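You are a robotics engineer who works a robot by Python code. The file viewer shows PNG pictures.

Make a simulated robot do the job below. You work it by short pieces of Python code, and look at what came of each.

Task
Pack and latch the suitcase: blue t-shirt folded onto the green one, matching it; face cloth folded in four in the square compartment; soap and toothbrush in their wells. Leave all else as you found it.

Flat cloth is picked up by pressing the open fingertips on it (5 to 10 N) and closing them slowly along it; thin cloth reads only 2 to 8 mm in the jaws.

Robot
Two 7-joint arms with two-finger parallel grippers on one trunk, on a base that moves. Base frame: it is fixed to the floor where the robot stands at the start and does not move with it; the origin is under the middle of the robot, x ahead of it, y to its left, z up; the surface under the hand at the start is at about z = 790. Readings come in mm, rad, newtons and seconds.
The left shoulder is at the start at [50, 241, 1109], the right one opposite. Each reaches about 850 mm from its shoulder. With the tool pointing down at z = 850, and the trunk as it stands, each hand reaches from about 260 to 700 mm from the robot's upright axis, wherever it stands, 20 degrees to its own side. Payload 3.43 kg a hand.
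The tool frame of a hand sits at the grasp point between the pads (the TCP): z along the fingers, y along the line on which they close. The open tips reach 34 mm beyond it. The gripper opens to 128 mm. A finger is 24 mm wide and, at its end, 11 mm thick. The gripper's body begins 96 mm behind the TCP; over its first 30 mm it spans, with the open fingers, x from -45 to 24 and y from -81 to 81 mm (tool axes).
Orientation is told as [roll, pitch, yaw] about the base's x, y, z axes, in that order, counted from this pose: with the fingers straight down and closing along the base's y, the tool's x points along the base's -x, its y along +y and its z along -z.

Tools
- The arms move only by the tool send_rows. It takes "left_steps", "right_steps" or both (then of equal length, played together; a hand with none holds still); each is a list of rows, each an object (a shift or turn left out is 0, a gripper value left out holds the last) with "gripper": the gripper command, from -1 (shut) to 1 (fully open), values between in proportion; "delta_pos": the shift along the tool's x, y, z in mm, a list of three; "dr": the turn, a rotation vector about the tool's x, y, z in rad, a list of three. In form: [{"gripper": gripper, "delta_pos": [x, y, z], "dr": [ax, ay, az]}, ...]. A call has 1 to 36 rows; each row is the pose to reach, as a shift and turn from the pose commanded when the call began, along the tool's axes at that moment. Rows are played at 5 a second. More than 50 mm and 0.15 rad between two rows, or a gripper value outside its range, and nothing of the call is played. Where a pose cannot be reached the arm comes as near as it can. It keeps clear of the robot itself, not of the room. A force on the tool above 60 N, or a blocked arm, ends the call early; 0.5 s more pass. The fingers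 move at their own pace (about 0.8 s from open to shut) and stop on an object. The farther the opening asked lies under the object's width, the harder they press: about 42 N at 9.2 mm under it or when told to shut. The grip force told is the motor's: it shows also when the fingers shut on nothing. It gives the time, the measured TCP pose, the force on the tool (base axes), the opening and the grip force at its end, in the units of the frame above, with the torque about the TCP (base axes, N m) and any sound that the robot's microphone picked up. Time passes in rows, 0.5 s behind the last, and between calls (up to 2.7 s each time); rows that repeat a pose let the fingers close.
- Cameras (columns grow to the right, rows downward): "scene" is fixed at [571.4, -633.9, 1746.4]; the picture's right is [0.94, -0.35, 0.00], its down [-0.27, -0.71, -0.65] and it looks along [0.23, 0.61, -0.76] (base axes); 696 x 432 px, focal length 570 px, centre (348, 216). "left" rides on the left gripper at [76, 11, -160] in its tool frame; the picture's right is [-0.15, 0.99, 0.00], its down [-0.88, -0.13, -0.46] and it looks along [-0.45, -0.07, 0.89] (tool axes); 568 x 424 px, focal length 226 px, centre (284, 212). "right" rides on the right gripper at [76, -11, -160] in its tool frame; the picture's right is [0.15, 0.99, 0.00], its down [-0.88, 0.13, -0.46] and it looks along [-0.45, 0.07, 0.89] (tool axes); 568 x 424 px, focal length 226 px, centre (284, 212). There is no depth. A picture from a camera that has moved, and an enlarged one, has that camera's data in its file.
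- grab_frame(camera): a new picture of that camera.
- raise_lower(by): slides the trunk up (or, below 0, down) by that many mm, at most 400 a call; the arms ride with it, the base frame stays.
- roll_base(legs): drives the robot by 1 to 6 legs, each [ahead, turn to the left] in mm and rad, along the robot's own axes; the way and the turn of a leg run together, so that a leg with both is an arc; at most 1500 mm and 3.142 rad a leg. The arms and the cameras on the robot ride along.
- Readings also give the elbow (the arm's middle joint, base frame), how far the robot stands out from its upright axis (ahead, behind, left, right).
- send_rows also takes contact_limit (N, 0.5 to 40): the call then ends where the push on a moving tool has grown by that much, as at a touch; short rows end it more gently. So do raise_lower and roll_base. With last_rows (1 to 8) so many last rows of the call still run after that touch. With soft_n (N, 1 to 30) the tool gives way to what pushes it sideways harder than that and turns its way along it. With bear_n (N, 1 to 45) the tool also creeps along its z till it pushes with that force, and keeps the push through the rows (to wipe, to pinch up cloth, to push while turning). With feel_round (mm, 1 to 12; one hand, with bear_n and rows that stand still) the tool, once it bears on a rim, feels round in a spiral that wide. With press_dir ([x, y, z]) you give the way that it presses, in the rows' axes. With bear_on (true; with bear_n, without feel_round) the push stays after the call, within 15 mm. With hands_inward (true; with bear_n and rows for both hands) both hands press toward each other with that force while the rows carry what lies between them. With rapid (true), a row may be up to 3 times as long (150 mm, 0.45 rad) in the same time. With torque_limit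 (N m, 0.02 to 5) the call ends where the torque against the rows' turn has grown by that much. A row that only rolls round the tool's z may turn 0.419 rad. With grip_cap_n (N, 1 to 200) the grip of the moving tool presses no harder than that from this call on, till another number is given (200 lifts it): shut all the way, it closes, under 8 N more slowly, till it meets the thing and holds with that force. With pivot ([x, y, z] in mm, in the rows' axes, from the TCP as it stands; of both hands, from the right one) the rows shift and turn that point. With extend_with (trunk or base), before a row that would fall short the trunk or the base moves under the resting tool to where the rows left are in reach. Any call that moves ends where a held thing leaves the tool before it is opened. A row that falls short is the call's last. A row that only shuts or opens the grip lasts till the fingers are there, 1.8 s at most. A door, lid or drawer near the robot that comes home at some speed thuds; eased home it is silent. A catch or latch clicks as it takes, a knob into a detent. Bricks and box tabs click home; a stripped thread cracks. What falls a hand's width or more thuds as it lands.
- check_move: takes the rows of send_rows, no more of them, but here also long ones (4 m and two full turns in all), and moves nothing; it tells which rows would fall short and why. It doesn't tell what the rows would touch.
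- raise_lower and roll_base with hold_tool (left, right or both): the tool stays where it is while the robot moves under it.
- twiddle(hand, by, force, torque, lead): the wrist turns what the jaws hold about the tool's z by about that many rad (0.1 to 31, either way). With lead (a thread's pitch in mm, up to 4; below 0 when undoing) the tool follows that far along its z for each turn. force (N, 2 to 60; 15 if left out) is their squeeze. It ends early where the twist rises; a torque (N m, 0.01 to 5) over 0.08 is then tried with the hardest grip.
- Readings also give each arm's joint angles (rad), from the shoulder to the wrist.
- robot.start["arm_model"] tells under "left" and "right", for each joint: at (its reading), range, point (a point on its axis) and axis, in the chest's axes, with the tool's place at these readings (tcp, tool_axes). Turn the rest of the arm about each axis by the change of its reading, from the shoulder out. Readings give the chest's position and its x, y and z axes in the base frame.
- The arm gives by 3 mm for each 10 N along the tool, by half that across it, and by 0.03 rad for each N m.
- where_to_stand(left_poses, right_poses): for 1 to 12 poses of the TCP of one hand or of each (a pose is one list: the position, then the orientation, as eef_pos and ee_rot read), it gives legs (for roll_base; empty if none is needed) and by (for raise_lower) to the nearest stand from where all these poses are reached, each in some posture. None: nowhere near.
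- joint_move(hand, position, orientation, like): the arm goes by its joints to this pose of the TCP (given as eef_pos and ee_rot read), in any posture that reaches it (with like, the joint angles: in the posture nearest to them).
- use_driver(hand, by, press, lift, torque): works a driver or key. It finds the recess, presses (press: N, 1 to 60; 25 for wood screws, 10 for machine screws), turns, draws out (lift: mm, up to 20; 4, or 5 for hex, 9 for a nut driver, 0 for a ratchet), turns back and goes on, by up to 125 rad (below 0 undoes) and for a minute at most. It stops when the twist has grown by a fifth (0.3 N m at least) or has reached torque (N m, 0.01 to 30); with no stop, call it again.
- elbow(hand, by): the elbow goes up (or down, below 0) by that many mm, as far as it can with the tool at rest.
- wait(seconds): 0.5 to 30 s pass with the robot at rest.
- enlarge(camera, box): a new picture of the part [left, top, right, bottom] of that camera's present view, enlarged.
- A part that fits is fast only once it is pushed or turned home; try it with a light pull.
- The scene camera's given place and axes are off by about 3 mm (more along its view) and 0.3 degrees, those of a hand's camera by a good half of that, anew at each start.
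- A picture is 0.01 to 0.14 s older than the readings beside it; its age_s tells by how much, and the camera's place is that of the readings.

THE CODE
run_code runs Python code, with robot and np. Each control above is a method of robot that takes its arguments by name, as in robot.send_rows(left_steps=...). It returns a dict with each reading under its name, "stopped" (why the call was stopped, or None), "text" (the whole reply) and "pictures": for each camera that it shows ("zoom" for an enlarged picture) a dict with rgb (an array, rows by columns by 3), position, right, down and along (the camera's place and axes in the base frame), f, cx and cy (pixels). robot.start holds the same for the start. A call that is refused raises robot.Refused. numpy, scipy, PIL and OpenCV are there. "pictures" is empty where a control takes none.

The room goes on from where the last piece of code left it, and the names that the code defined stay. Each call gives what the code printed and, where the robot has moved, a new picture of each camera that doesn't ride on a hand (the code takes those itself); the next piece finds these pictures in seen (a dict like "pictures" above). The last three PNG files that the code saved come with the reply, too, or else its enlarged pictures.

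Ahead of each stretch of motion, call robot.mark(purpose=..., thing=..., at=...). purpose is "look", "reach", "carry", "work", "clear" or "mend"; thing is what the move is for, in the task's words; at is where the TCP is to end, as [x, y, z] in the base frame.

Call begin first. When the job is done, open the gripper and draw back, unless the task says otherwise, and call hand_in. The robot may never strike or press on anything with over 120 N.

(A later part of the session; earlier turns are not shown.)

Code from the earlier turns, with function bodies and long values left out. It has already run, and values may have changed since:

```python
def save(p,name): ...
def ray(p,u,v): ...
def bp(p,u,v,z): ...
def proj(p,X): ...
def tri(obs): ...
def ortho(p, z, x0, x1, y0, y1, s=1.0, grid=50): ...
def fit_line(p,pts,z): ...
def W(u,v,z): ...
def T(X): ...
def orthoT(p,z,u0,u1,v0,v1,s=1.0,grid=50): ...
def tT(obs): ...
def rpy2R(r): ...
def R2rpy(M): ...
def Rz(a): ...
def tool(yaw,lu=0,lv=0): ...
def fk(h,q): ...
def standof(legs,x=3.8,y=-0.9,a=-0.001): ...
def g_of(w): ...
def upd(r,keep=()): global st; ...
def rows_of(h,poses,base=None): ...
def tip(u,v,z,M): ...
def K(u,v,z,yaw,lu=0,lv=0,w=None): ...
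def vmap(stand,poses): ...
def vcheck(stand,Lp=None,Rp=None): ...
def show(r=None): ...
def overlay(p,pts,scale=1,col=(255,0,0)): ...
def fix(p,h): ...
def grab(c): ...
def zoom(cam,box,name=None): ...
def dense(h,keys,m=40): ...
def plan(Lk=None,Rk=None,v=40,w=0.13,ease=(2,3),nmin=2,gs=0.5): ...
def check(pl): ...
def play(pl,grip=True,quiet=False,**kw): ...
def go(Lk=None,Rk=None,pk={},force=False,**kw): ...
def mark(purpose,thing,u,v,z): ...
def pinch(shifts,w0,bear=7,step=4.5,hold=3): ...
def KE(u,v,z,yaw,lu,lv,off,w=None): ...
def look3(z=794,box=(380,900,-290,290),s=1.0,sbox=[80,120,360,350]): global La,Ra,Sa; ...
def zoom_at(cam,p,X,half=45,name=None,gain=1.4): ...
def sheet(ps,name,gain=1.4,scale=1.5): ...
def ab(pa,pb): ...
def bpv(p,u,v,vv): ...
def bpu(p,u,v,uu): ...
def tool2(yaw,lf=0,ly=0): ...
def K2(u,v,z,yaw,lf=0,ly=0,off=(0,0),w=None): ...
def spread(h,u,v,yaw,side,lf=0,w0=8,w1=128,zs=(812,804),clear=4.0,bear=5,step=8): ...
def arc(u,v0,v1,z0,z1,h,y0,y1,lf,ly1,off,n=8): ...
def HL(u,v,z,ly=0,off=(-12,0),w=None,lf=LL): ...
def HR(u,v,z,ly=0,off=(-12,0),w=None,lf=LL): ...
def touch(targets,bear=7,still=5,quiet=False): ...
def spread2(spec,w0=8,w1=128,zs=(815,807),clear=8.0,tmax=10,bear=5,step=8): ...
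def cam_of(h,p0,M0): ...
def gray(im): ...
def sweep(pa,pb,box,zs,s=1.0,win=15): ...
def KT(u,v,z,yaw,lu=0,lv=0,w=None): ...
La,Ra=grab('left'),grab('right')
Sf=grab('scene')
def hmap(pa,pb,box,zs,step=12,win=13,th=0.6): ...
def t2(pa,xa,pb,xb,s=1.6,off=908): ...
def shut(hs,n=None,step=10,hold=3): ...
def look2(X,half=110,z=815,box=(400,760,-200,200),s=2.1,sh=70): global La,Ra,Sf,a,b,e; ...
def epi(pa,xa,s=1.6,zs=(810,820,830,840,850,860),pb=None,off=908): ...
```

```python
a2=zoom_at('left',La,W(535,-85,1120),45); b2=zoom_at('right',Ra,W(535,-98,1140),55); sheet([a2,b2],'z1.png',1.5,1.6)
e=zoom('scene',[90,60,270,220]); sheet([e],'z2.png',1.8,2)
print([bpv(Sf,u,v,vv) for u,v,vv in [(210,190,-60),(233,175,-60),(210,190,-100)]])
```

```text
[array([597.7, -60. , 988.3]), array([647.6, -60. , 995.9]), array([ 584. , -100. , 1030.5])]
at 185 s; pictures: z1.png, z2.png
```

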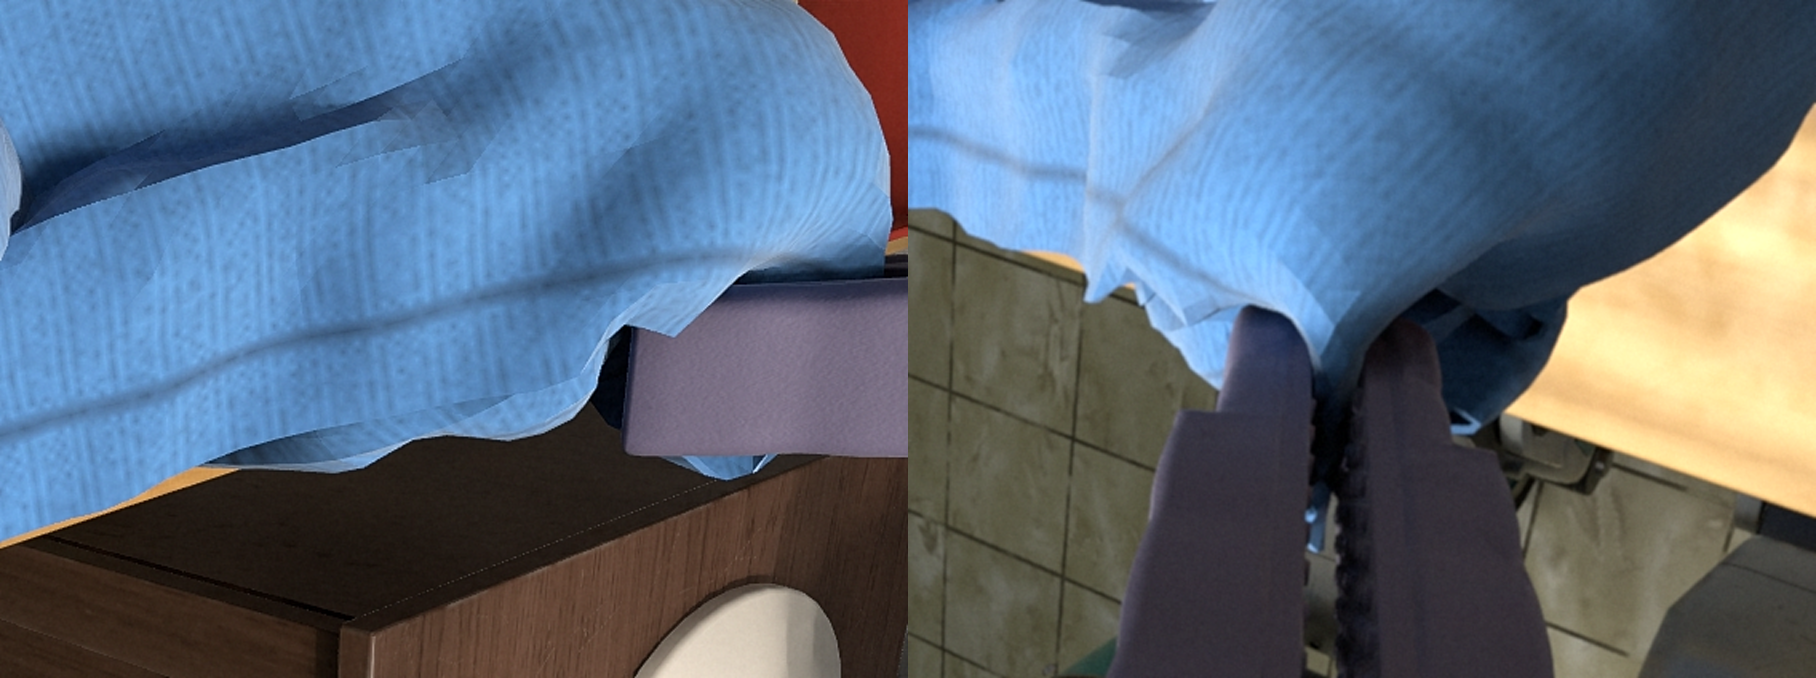

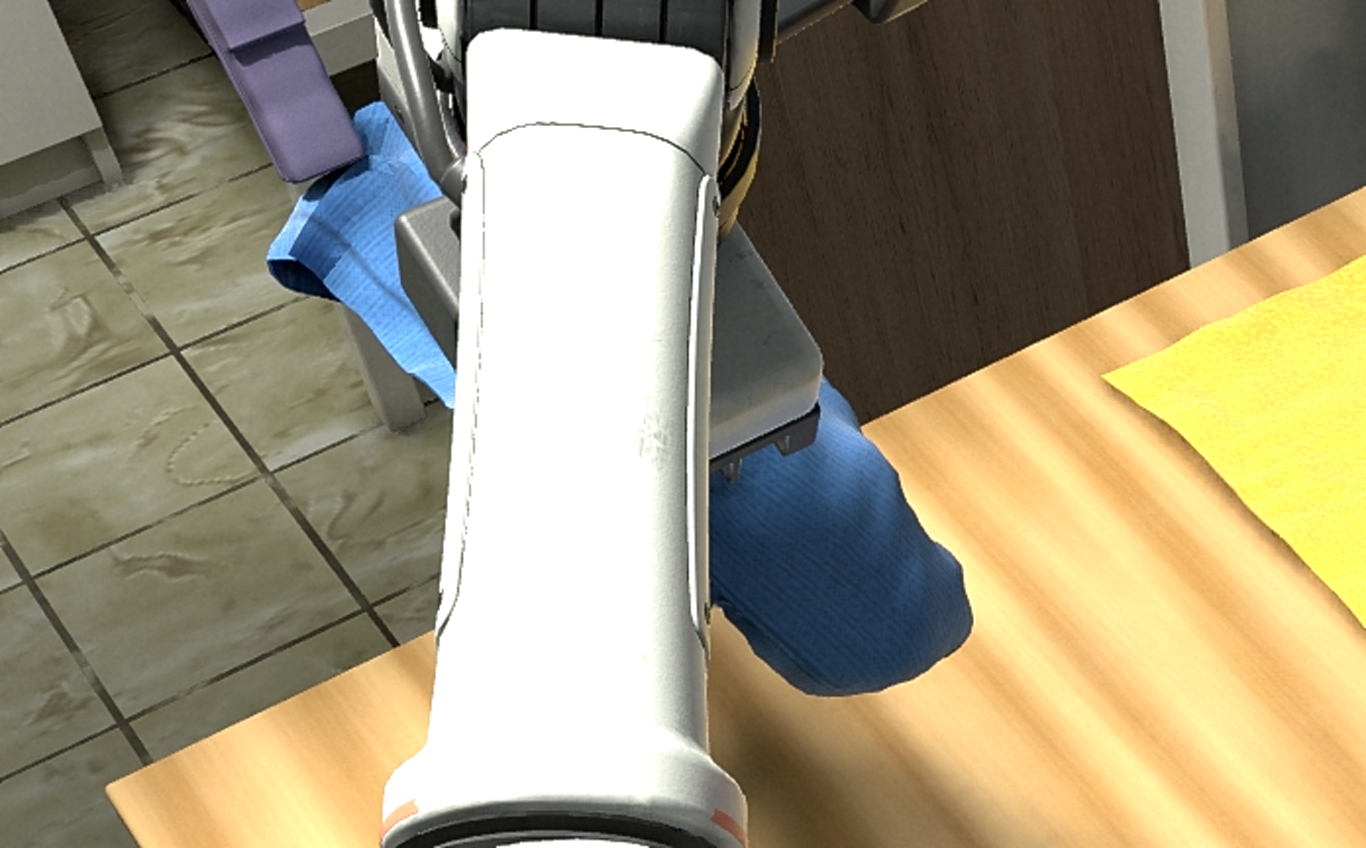

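```python
mark('mend','blue t-shirt',560,-190,1020)
Lk=[K2(545,70,1175,180,0,-34),K2(560,50,1200,180,0,-42)]
Rk=[K2(540,-80,1100,-180,0,34),K2(555,-25,1045,-180,0,42)]
go(Lk,Rk,pk=dict(v=25,w=0.1),quiet=True)
Rk=[K2(555,-27,1047,-180,0,43,w=40),K2(552,-75,1055,-180,0,52,w=50),K2(545,-130,1020,-180,0,66,w=60)]
go(None,Rk,pk=dict(v=28,w=0.12,gs=0.3,ease=(1,2)))
look2((570,30,1000),half=190,z=1000,sh=140)
```

```text
8 rows; every row is in reach
9 rows; every row is in reach
t 189.7 stopped None base [138.3  -3.1] 0.3 chest z 1109.3
  left tip [ 559.4   49.6 1197.6] z [0.01, -0.67, -0.75] y [-0.0, -0.75, 0.67] w 2.1 gf 37.1 F [ 0.7  2.4 -1. ] elb [ 391.7  428.2 1245. ] q [2.14, 0.72, -1.44, 1.52, -0.72, 1.46, 1.03]
  right tip [ 545.8 -130.5 1017.2] z [0.0, 0.91, -0.41] y [0.0, -0.41, -0.91] w 60.5 gf 0.1 F [-0.9 -3.2  2.5] elb [ 292.2 -538.3 1119. ] q [1.68, 1.3, -1.64, 1.93, -0.48, 1.01, 0.32]
at 192 s; pictures: scene, z1.png, z2.png, o2.png
```

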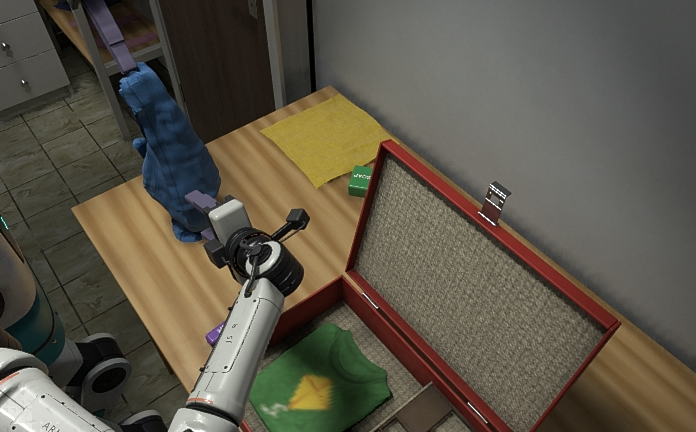

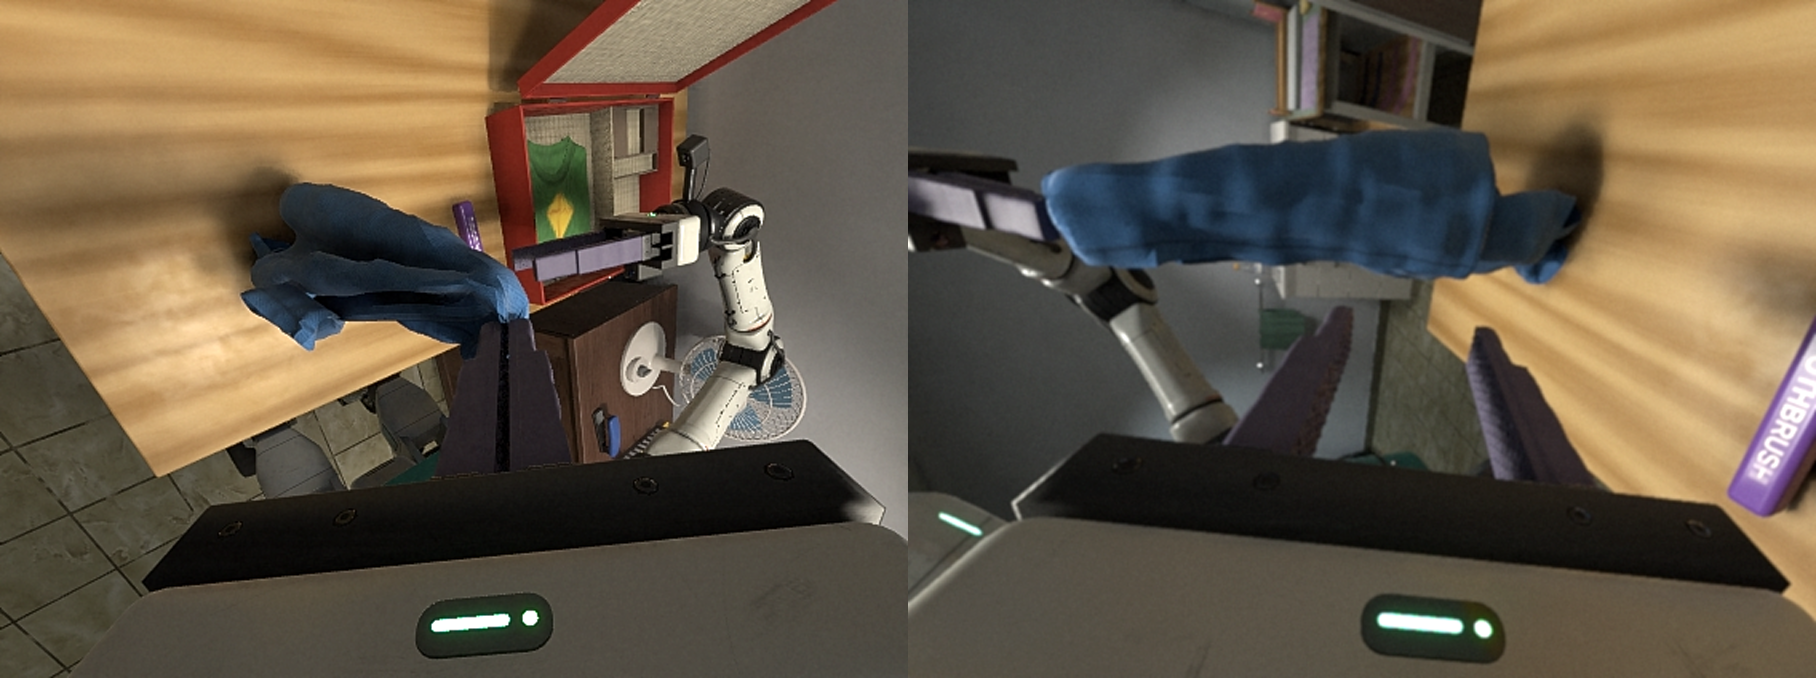

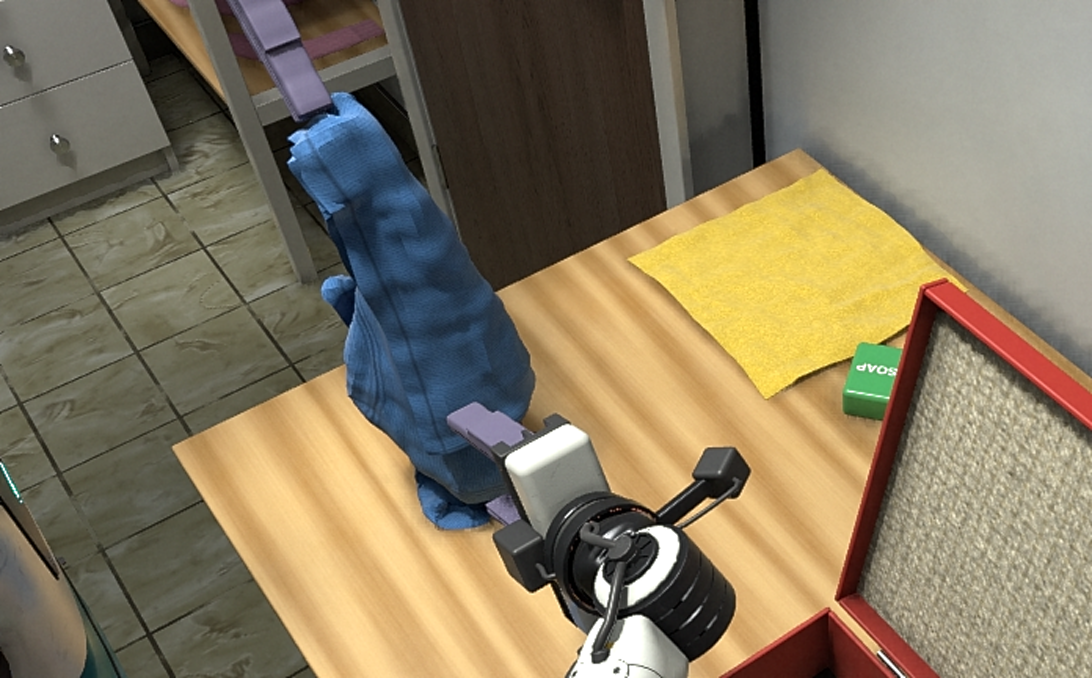

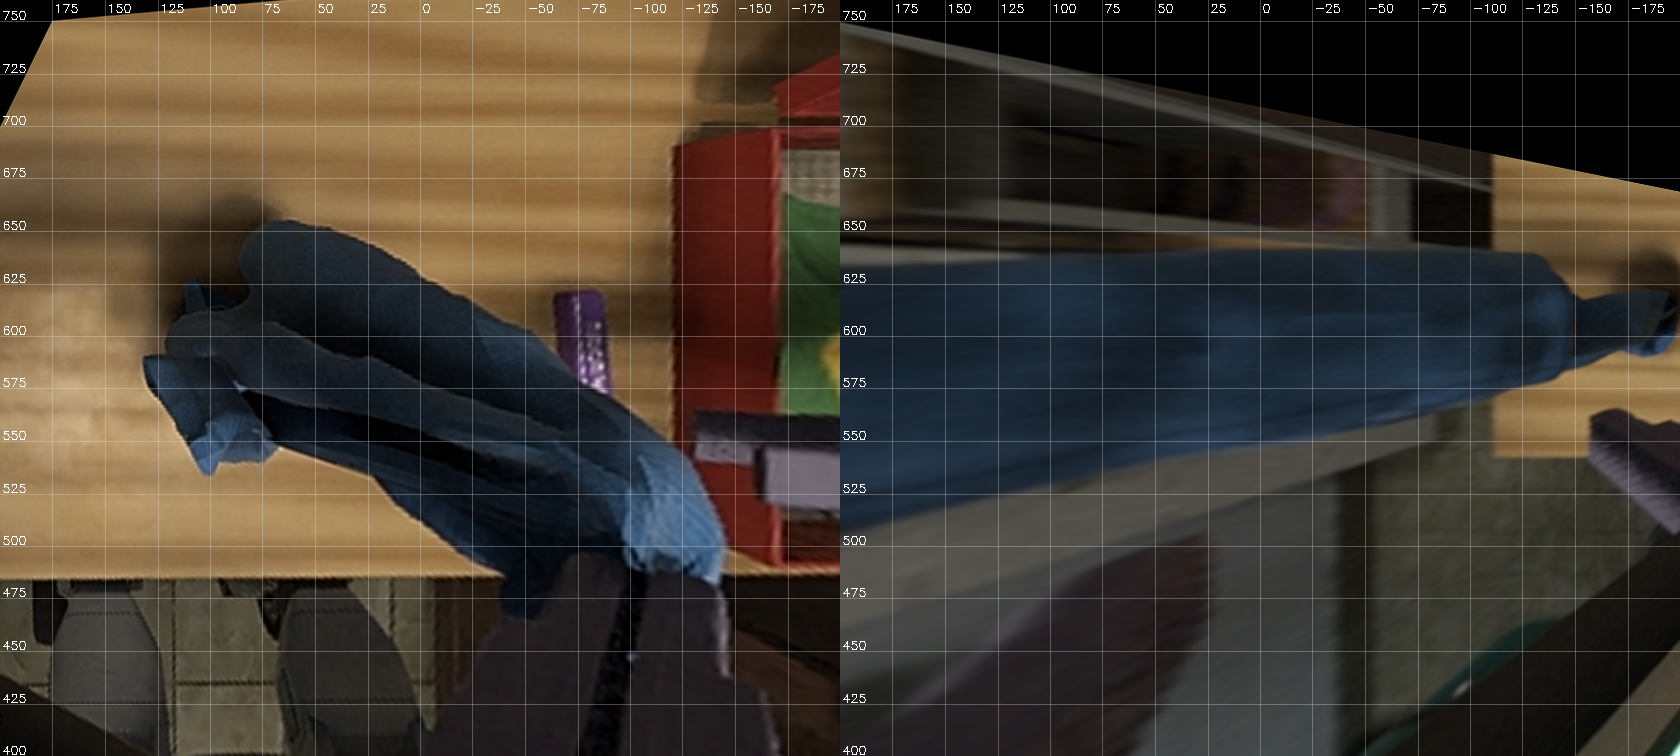

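```python
b2=zoom('right',[300,60,460,200]); e2=zoom('scene',[130,130,250,250]); 
def rot90(p): 
    return np.ascontiguousarray(np.rot90(p['rgb'],-1))
sheet([b2],'z1.png',2.0,2); sheet([e2],'z2.png',2.0,2)
e3=zoom('scene',[90,50,210,170]); sheet([e3],'z3.png',1.8,2)
```

```text
at 192 s; pictures: z1.png, z2.png, z3.png
```

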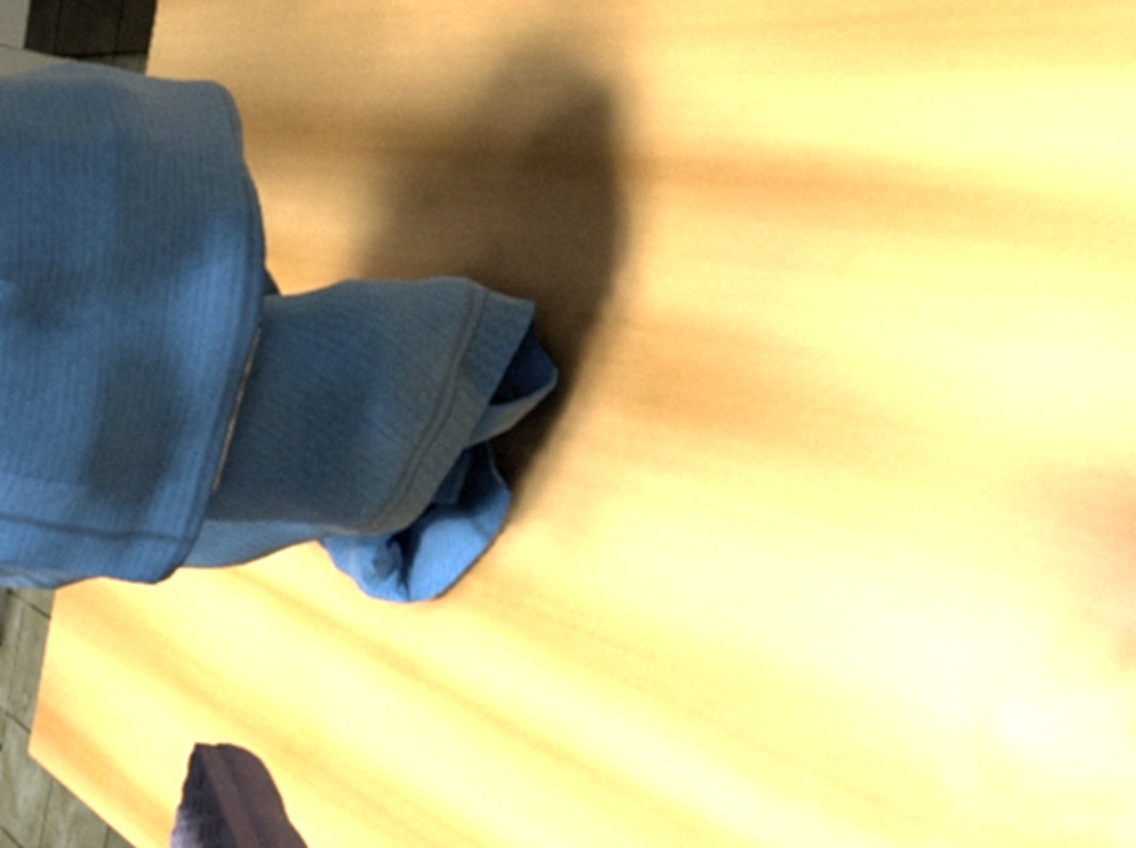

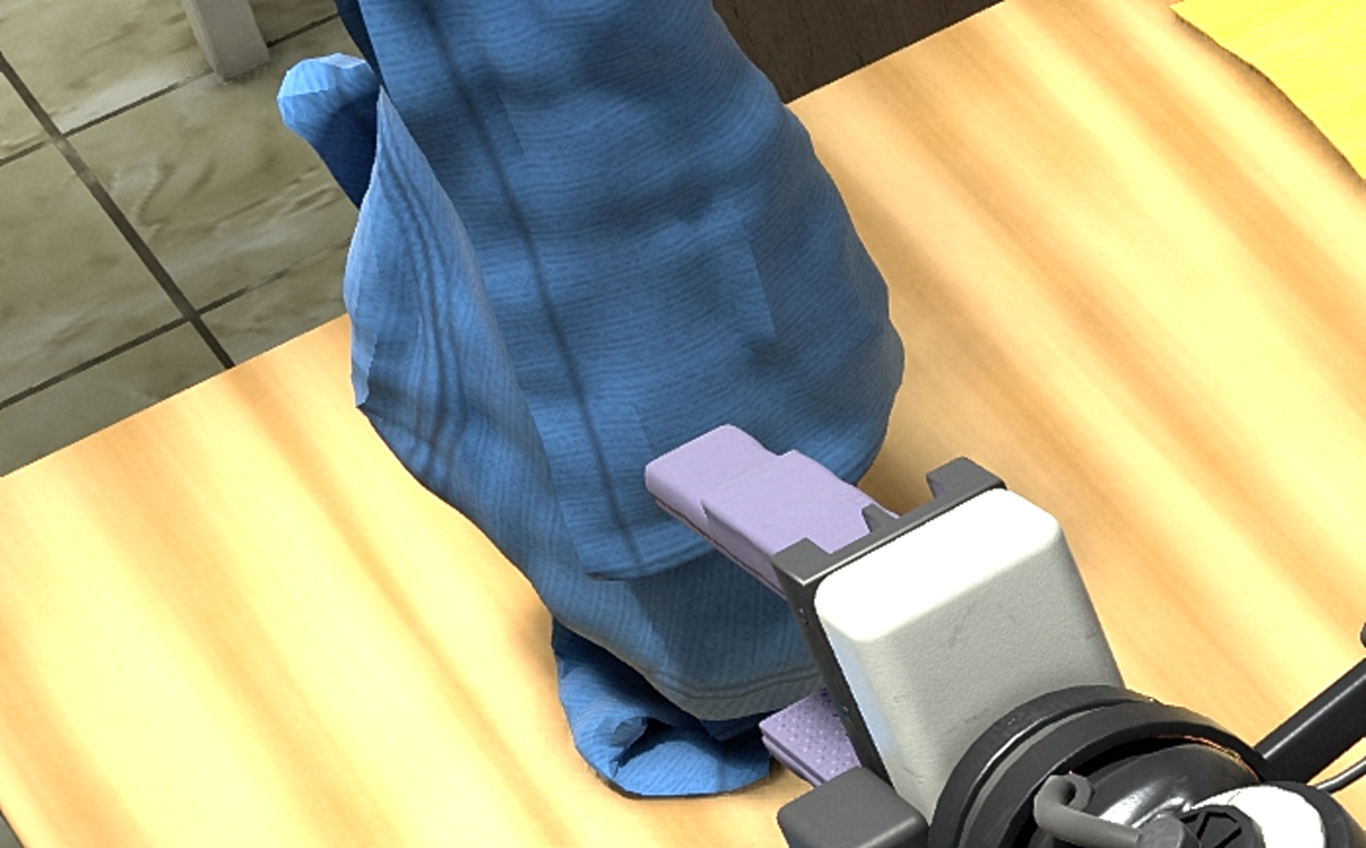

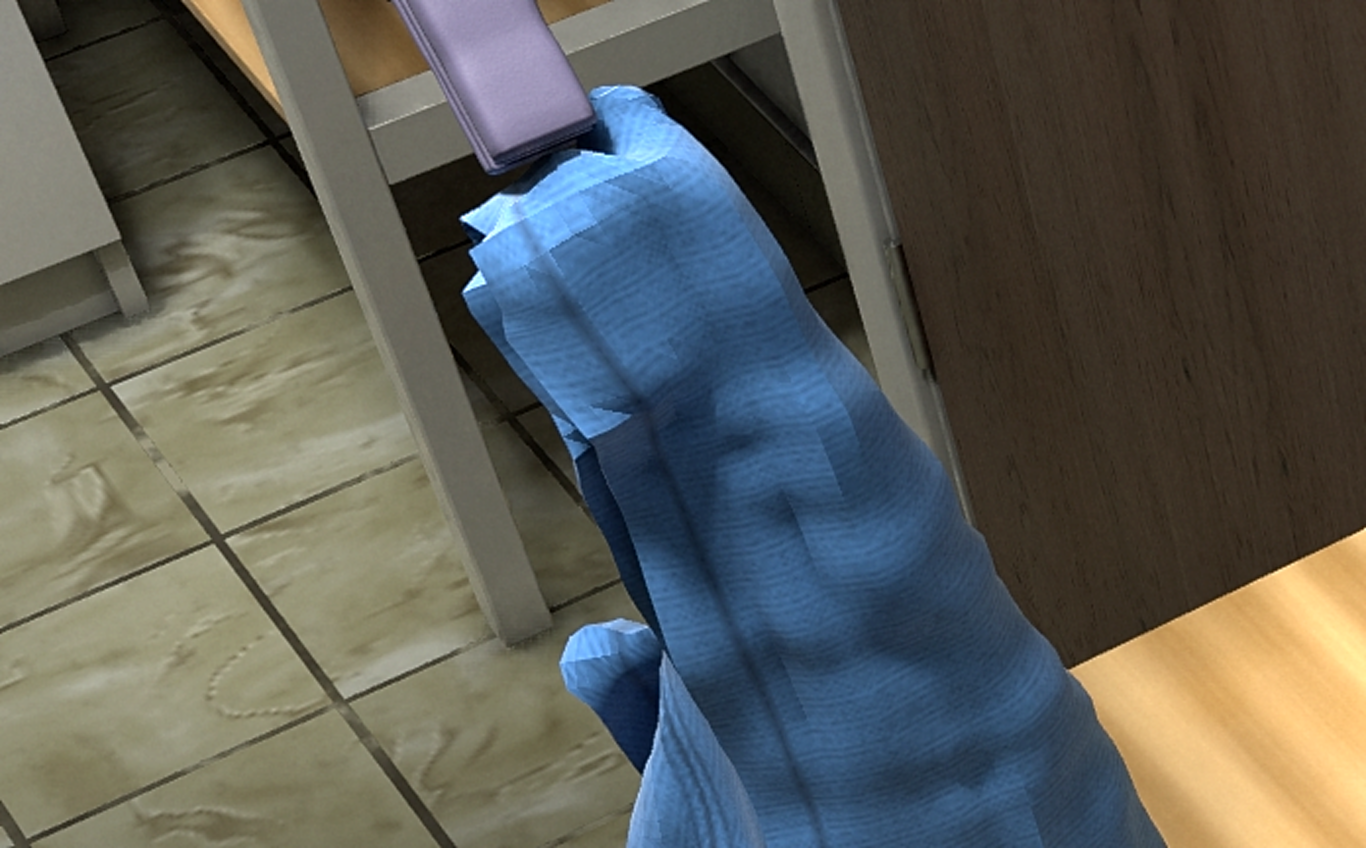

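```python
ks=1366/696
def te(xb,xe,pe=None): return tT([(b2,xb[0]/2,xb[1]/2),(pe or e2,xe[0]/ks,xe[1]/ks)])
print('corner',te((160,581),(590,577)))
print('stitch at seam',te((195,540),(636,574)))
print('sleeve kink',te((375,533),(690,712)))
print('sleeve low',te((425,600),(620,792)))
print('hem edge up',[bpv(e2,u/ks,v/ks,vv) for u,v,vv in [(540,430,20),(470,240,20)]])
print('chest bulge',[bpv(e2,358/ks,405/ks,vv) for vv in (40,70,100)])
```

```text
corner (array([543.8,   5.6, 905.6]), [array([-1.6, -1.7]), array([-0.2,  2.1])])
stitch at seam (array([555.6,   4.4, 898.8]), [array([-2.3, -2.4]), array([-0.3,  3. ])])
sleeve kink (array([559. ,   6.2, 836.6]), [array([0.2, 0.1]), array([-0.1, -0.3])])
sleeve low (array([536.5,  25.4, 795. ]), [array([-2. , -1.3]), array([0.5, 2.3])])
hem edge up [array([548. ,  20. , 952.1]), array([ 547. ,   20. , 1023.9])]
chest bulge [array([509.8,  40. , 970.3]), array([515.6,  70. , 941.8]), array([521.4, 100. , 913.3])]
at 192 s; pictures: none, as the robot has not moved
```

```python
mark('mend','blue t-shirt',585,-62,985)
Lk=[K2(620,25,1215,180,0,-42),K2(680,-10,1228,180,0,-42)]
Rk=[KT(560,-120,1000,-180,-28,-32,w=40),KT(600,-60,975,-180,-55,0,w=26)]
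go(Lk,Rk,pk=dict(v=25,w=0.11))
La,Ra=grab('left'),grab('right'); Sf=grab('scene')
b2=zoom_at('right',Ra,W(665,-55,940),70); e2=zoom_at('scene',Sf,W(665,-55,940),45)
sheet([b2,Ra],'z1.png',1.8,1.6); sheet([e2],'z2.png',2.0,2)
```

```text
16 rows; every row is in reach
t 195.5 stopped None base [138.3  -3.2] 0.3 chest z 1109.1
  left tip [ 679.3  -10.1 1225.6] z [0.01, -0.67, -0.75] y [-0.0, -0.75, 0.67] w 2.1 gf 36.3 F [0.7 2.8 0.2] elb [ 449.2  286.  1270. ] q [2.12, 0.22, -1.48, 0.69, -0.76, 1.65, 0.74]
  right tip [600.6 -60.3 972.4] z [0.82, 0.0, -0.58] y [0.0, -1.0, 0.0] w 27.6 gf 0.0 F [-2.2  0.5  0.2] elb [ 455.8 -325.  1248. ] q [2.08, 0.33, -1.89, 2.37, -2.2, 1.58, 2.12]
at 196 s; pictures: scene, z1.png, z2.png
```

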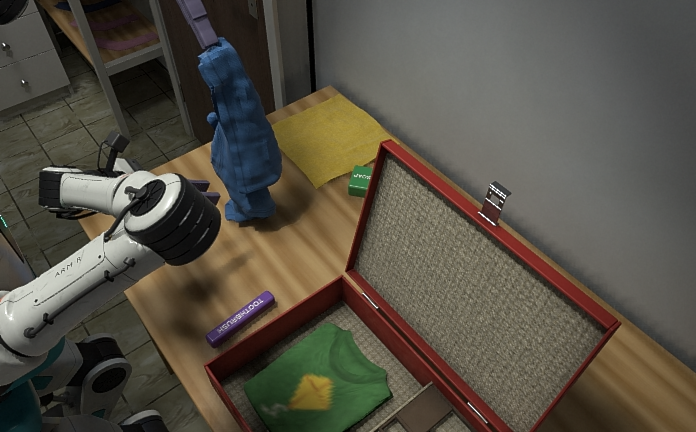

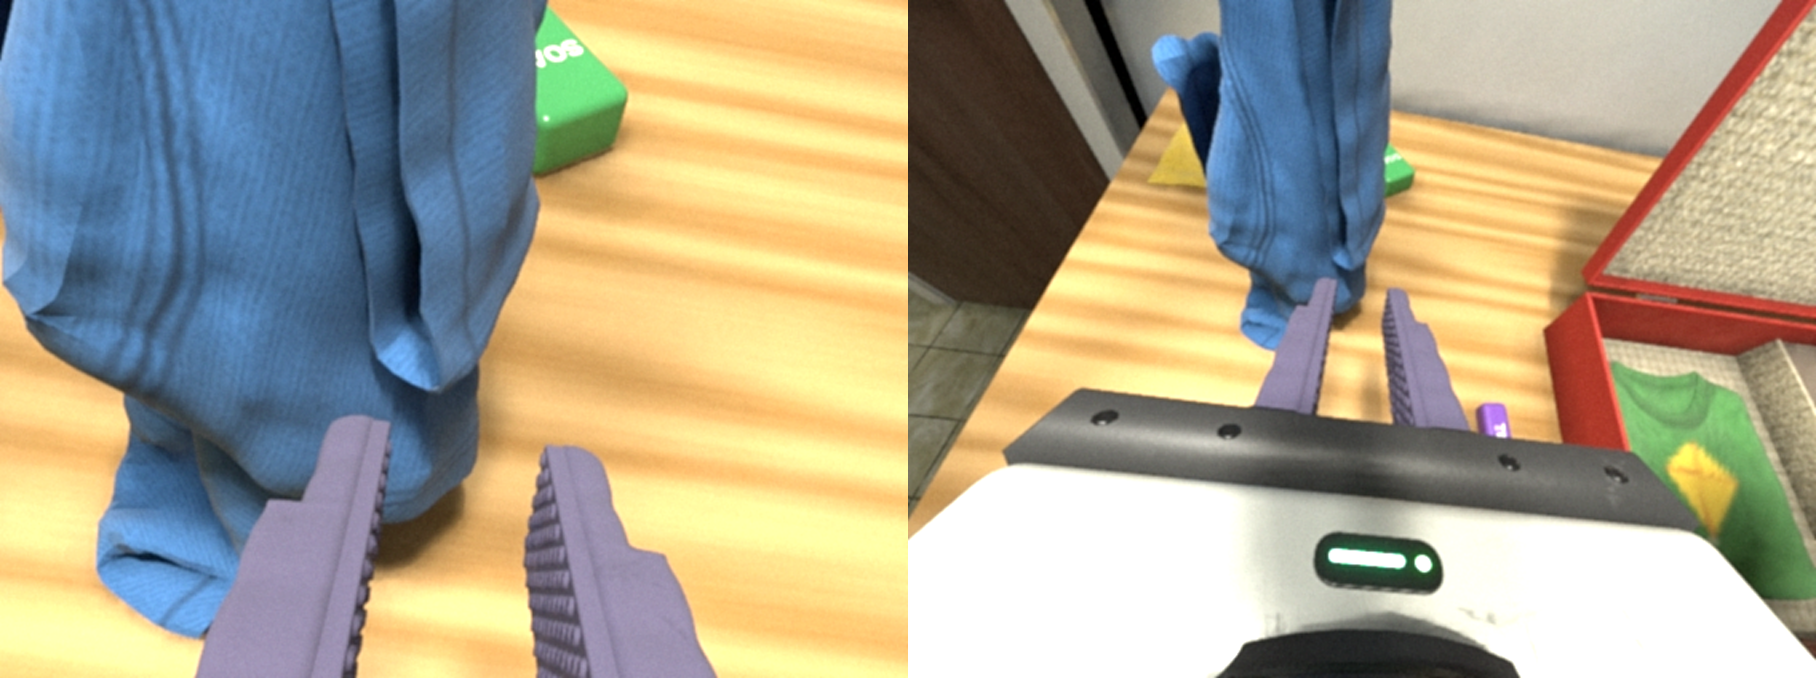

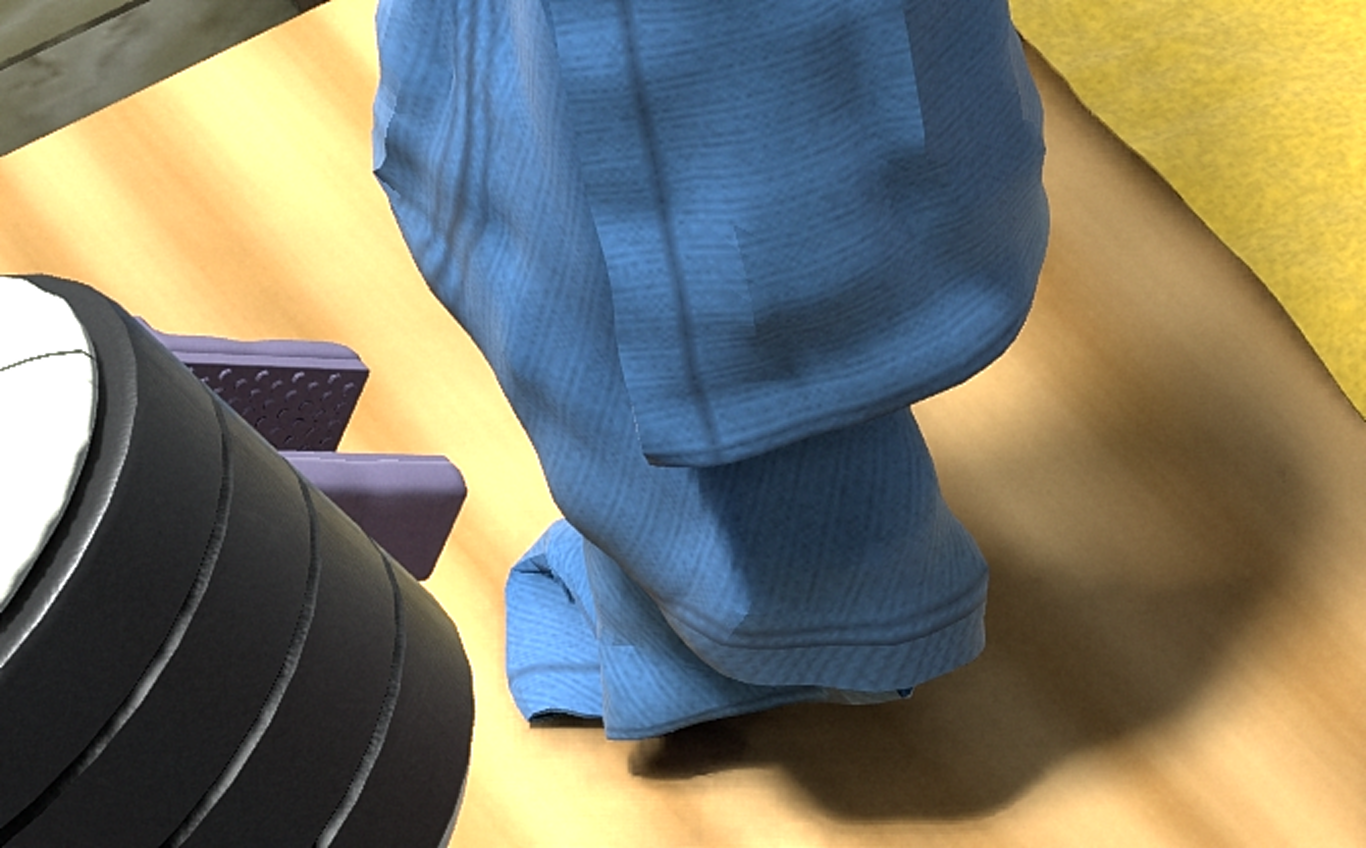

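```python
def te(xb,xe): return tT([(b2,xb[0]/1.6,xb[1]/1.6),(e2,xe[0]/ks,xe[1]/ks)])
print('corner',te((437,388),(650,462)))
print('stitch',te((470,368),(720,460)))
print('chest kink',te((27,317),(375,172)))
print('front edge',[bpu(b2,u/1.6,v/1.6,666) for u,v in [(420,310),(418,240),(400,150)]])
print('back edge',[bpu(b2,u/1.6,v/1.6,666) for u,v in [(378,355),(368,290),(350,150)]])
```

```text
corner (array([656.6, -51.7, 932.6]), [array([-0.5, -2.7]), array([-1. ,  2.2])])
stitch (array([668.1, -59. , 930. ]), [array([-1.2, -5.8]), array([-2.1,  5.1])])
chest kink (array([648.2,  42.1, 948.3]), [array([-2.5, -5.5]), array([-0.9,  4.6])])
front edge [array([666. , -45.5, 947.2]), array([666. , -43.3, 969. ]), array([666. , -37.8, 992. ])]
back edge [array([666. , -36.4, 928.8]), array([666. , -33. , 951.2]), array([666. , -27.7, 990.1])]
at 196 s; pictures: none, as the robot has not moved
```

```python
mark('mend','blue t-shirt',654,-51,950)
go(None,[KT(636,-52,962,-180,-55,0,w=37),KT(680,-52,933,-180,-55,0,w=37)],pk=dict(v=16))
Ra=grab('right'); Sf=grab('scene')
b2=zoom_at('right',Ra,W(670,-52,945),50); e2=zoom_at('scene',Sf,W(665,-55,940),40)
sheet([b2,e2],'z1.png',1.8,1.5)
```

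```text
9 rows; every row is in reach
t 197.9 stopped None base [138.3  -3.2] 0.3 chest z 1109.3
  left tip [ 679.1  -10.2 1225.6] z [0.01, -0.67, -0.75] y [-0.0, -0.75, 0.67] w 2.1 gf 35.9 F [0.8 2.7 0.7] elb [ 449.5  286.9 1270. ] q [2.12, 0.22, -1.48, 0.69, -0.76, 1.65, 0.74]
  right tip [680.3 -52.6 930. ] z [0.82, -0.0, -0.58] y [0.0, -1.0, 0.0] w 37.4 gf 0.0 F [-2.9  0.2 -0.9] elb [ 470.9 -323.5 1217. ] q [1.96, 0.32, -2.03, 2.12, -2.37, 1.4, 2.01]
at 198 s; pictures: scene, z1.png
```

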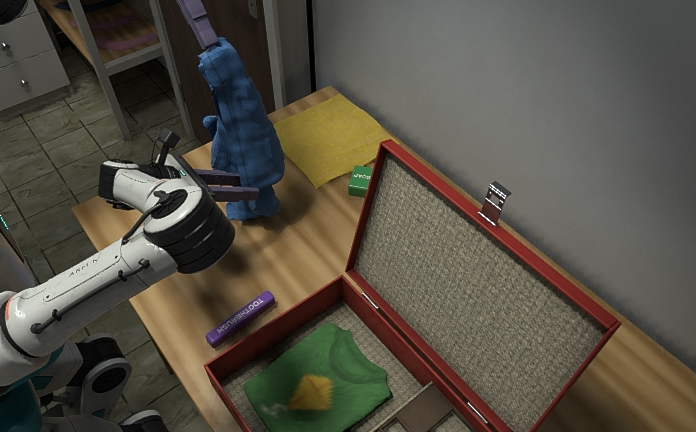

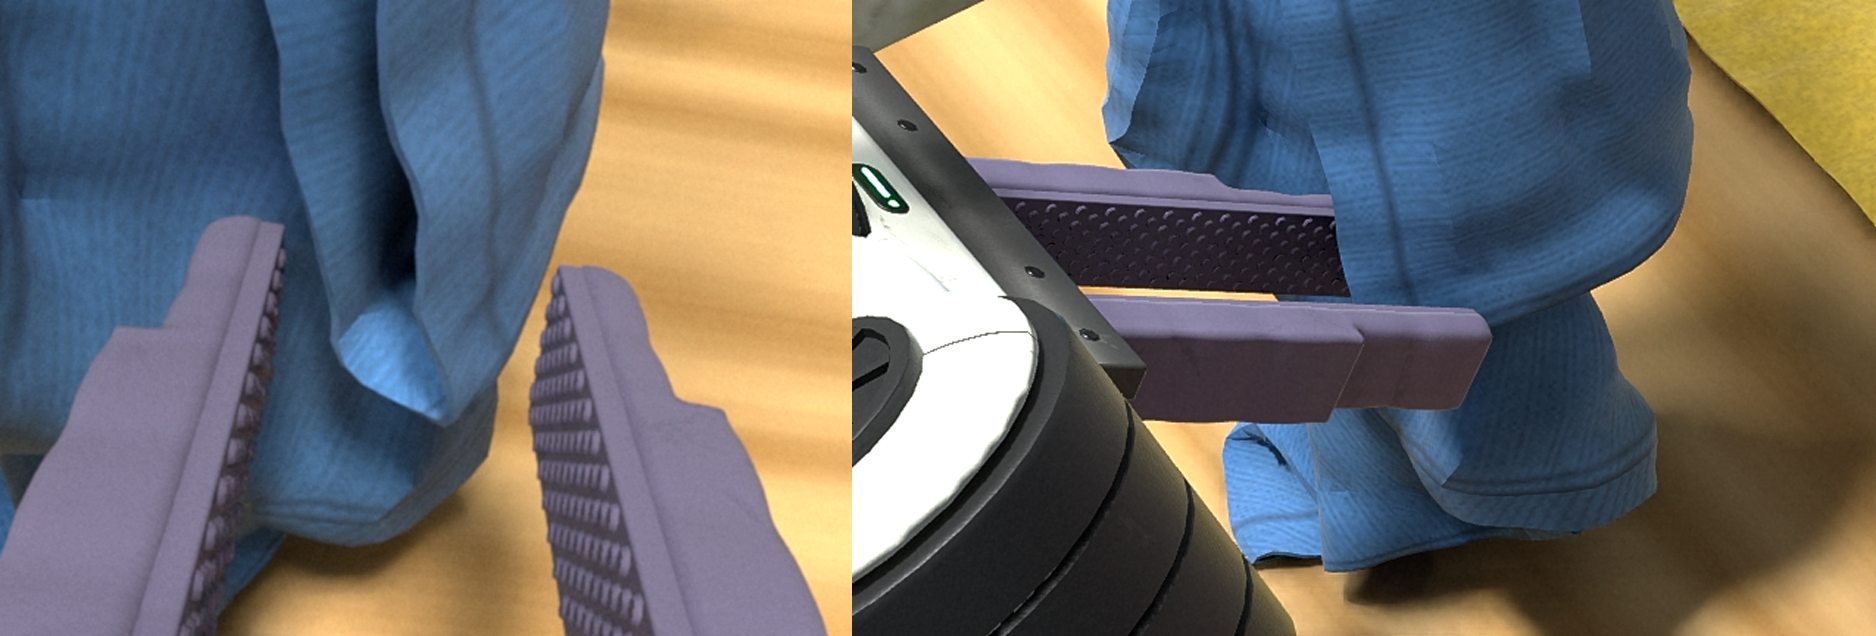

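```python
for lu in (-85,-78,-70):
    print(lu,check(plan(None,[KT(683,-52,939,-180,lu,0)])))
```

```text
-85 every row is in reach
-78 every row is in reach
-70 every row is in reach
at 198 s; pictures: scene
```

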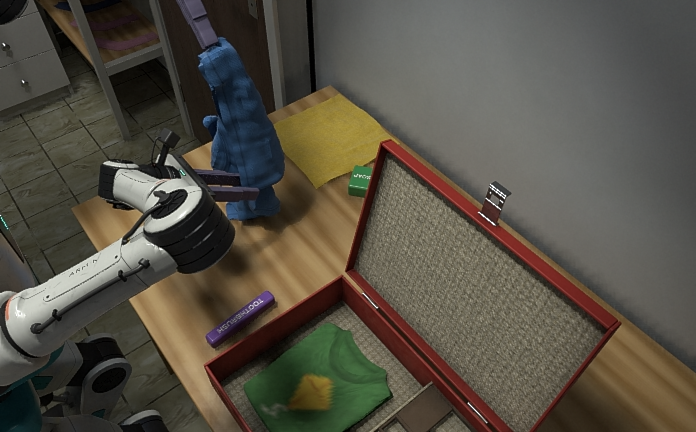

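```python
show()
a=grab('scene');b=grab('left');c=grab('right')
from PIL import Image
Image.fromarray(np.hstack([b['rgb'],c['rgb']])).save('hands.png')
Image.fromarray(a['rgb']).resize((1392,864)).save('sc.png')
```

```text
t 197.9 stopped None base [138.3  -3.2] 0.3 chest z 1109.3
  left tip [ 679.1  -10.2 1225.6] z [0.01, -0.67, -0.75] y [-0.0, -0.75, 0.67] w 2.1 gf 35.9 F [0.8 2.7 0.7] elb [ 449.5  286.9 1270. ] q [2.12, 0.22, -1.48, 0.69, -0.76, 1.65, 0.74]
  right tip [680.3 -52.6 930. ] z [0.82, -0.0, -0.58] y [0.0, -1.0, 0.0] w 37.4 gf 0.0 F [-2.9  0.2 -0.9] elb [ 470.9 -323.5 1217. ] q [1.96, 0.32, -2.03, 2.12, -2.37, 1.4, 2.01]
at 198 s; pictures: hands.png, sc.png
```

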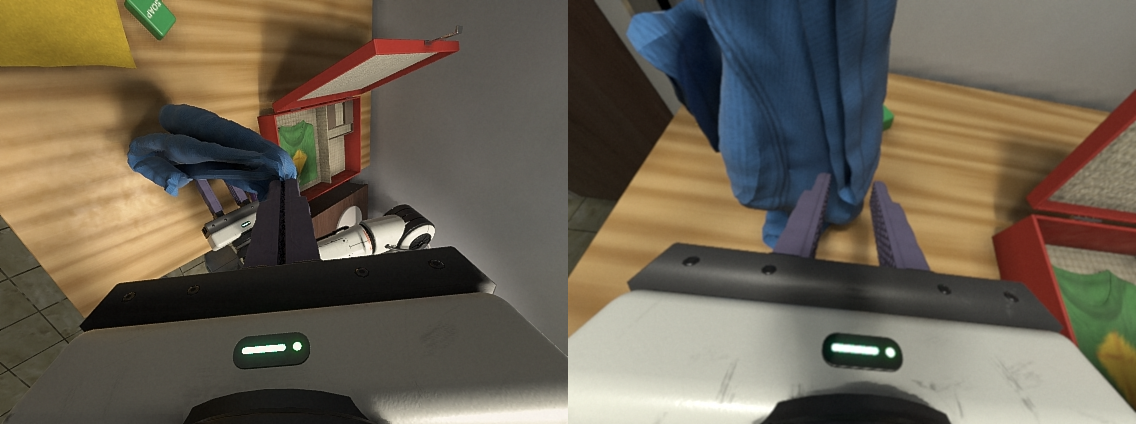

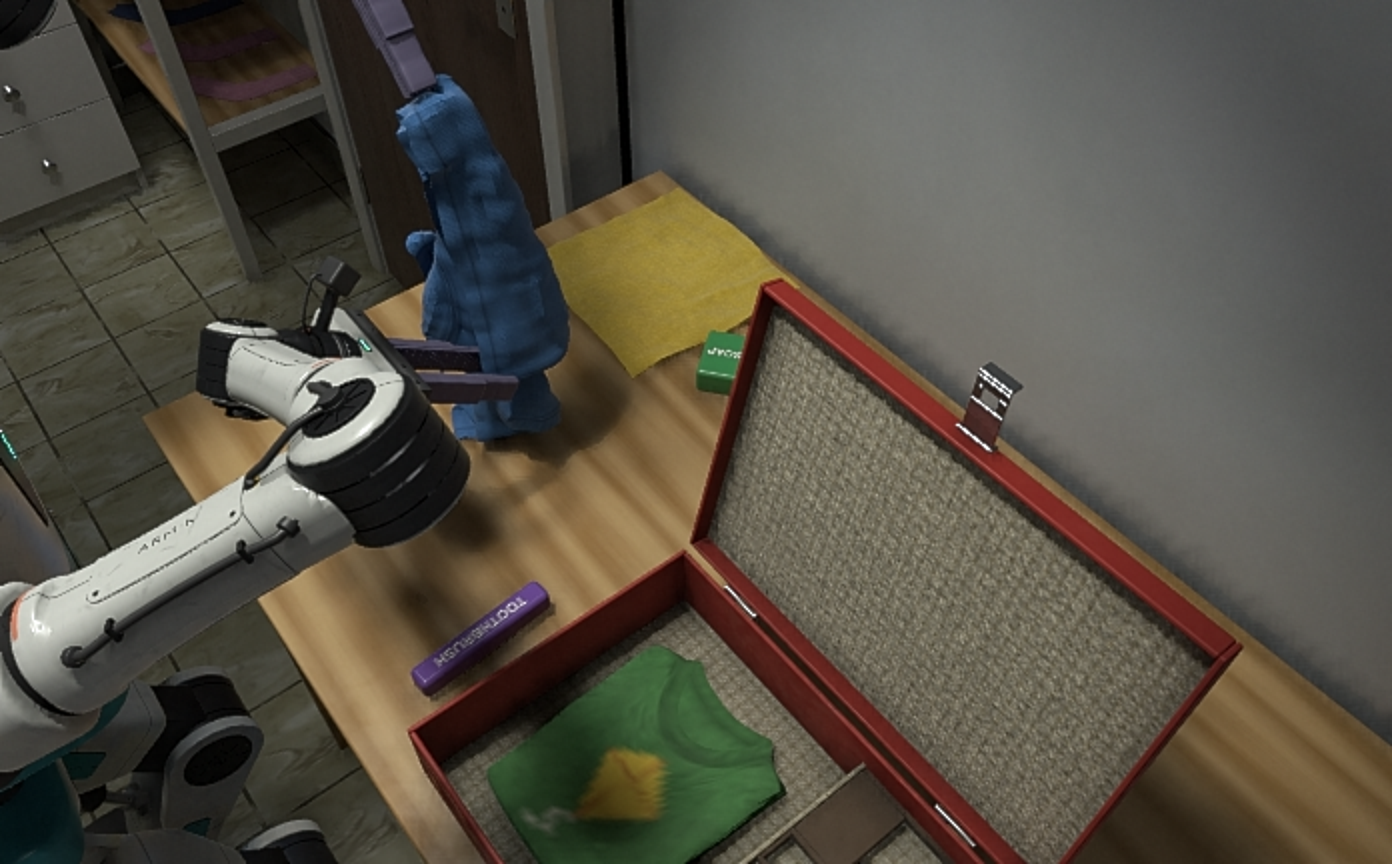

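```python
a=zoom('right',[190,110,390,270]); b=zoom('scene',[170,130,310,230])
sheet([a,b],'z1.png',1.6,1.6)
```

```text
at 198 s; pictures: z1.png
```

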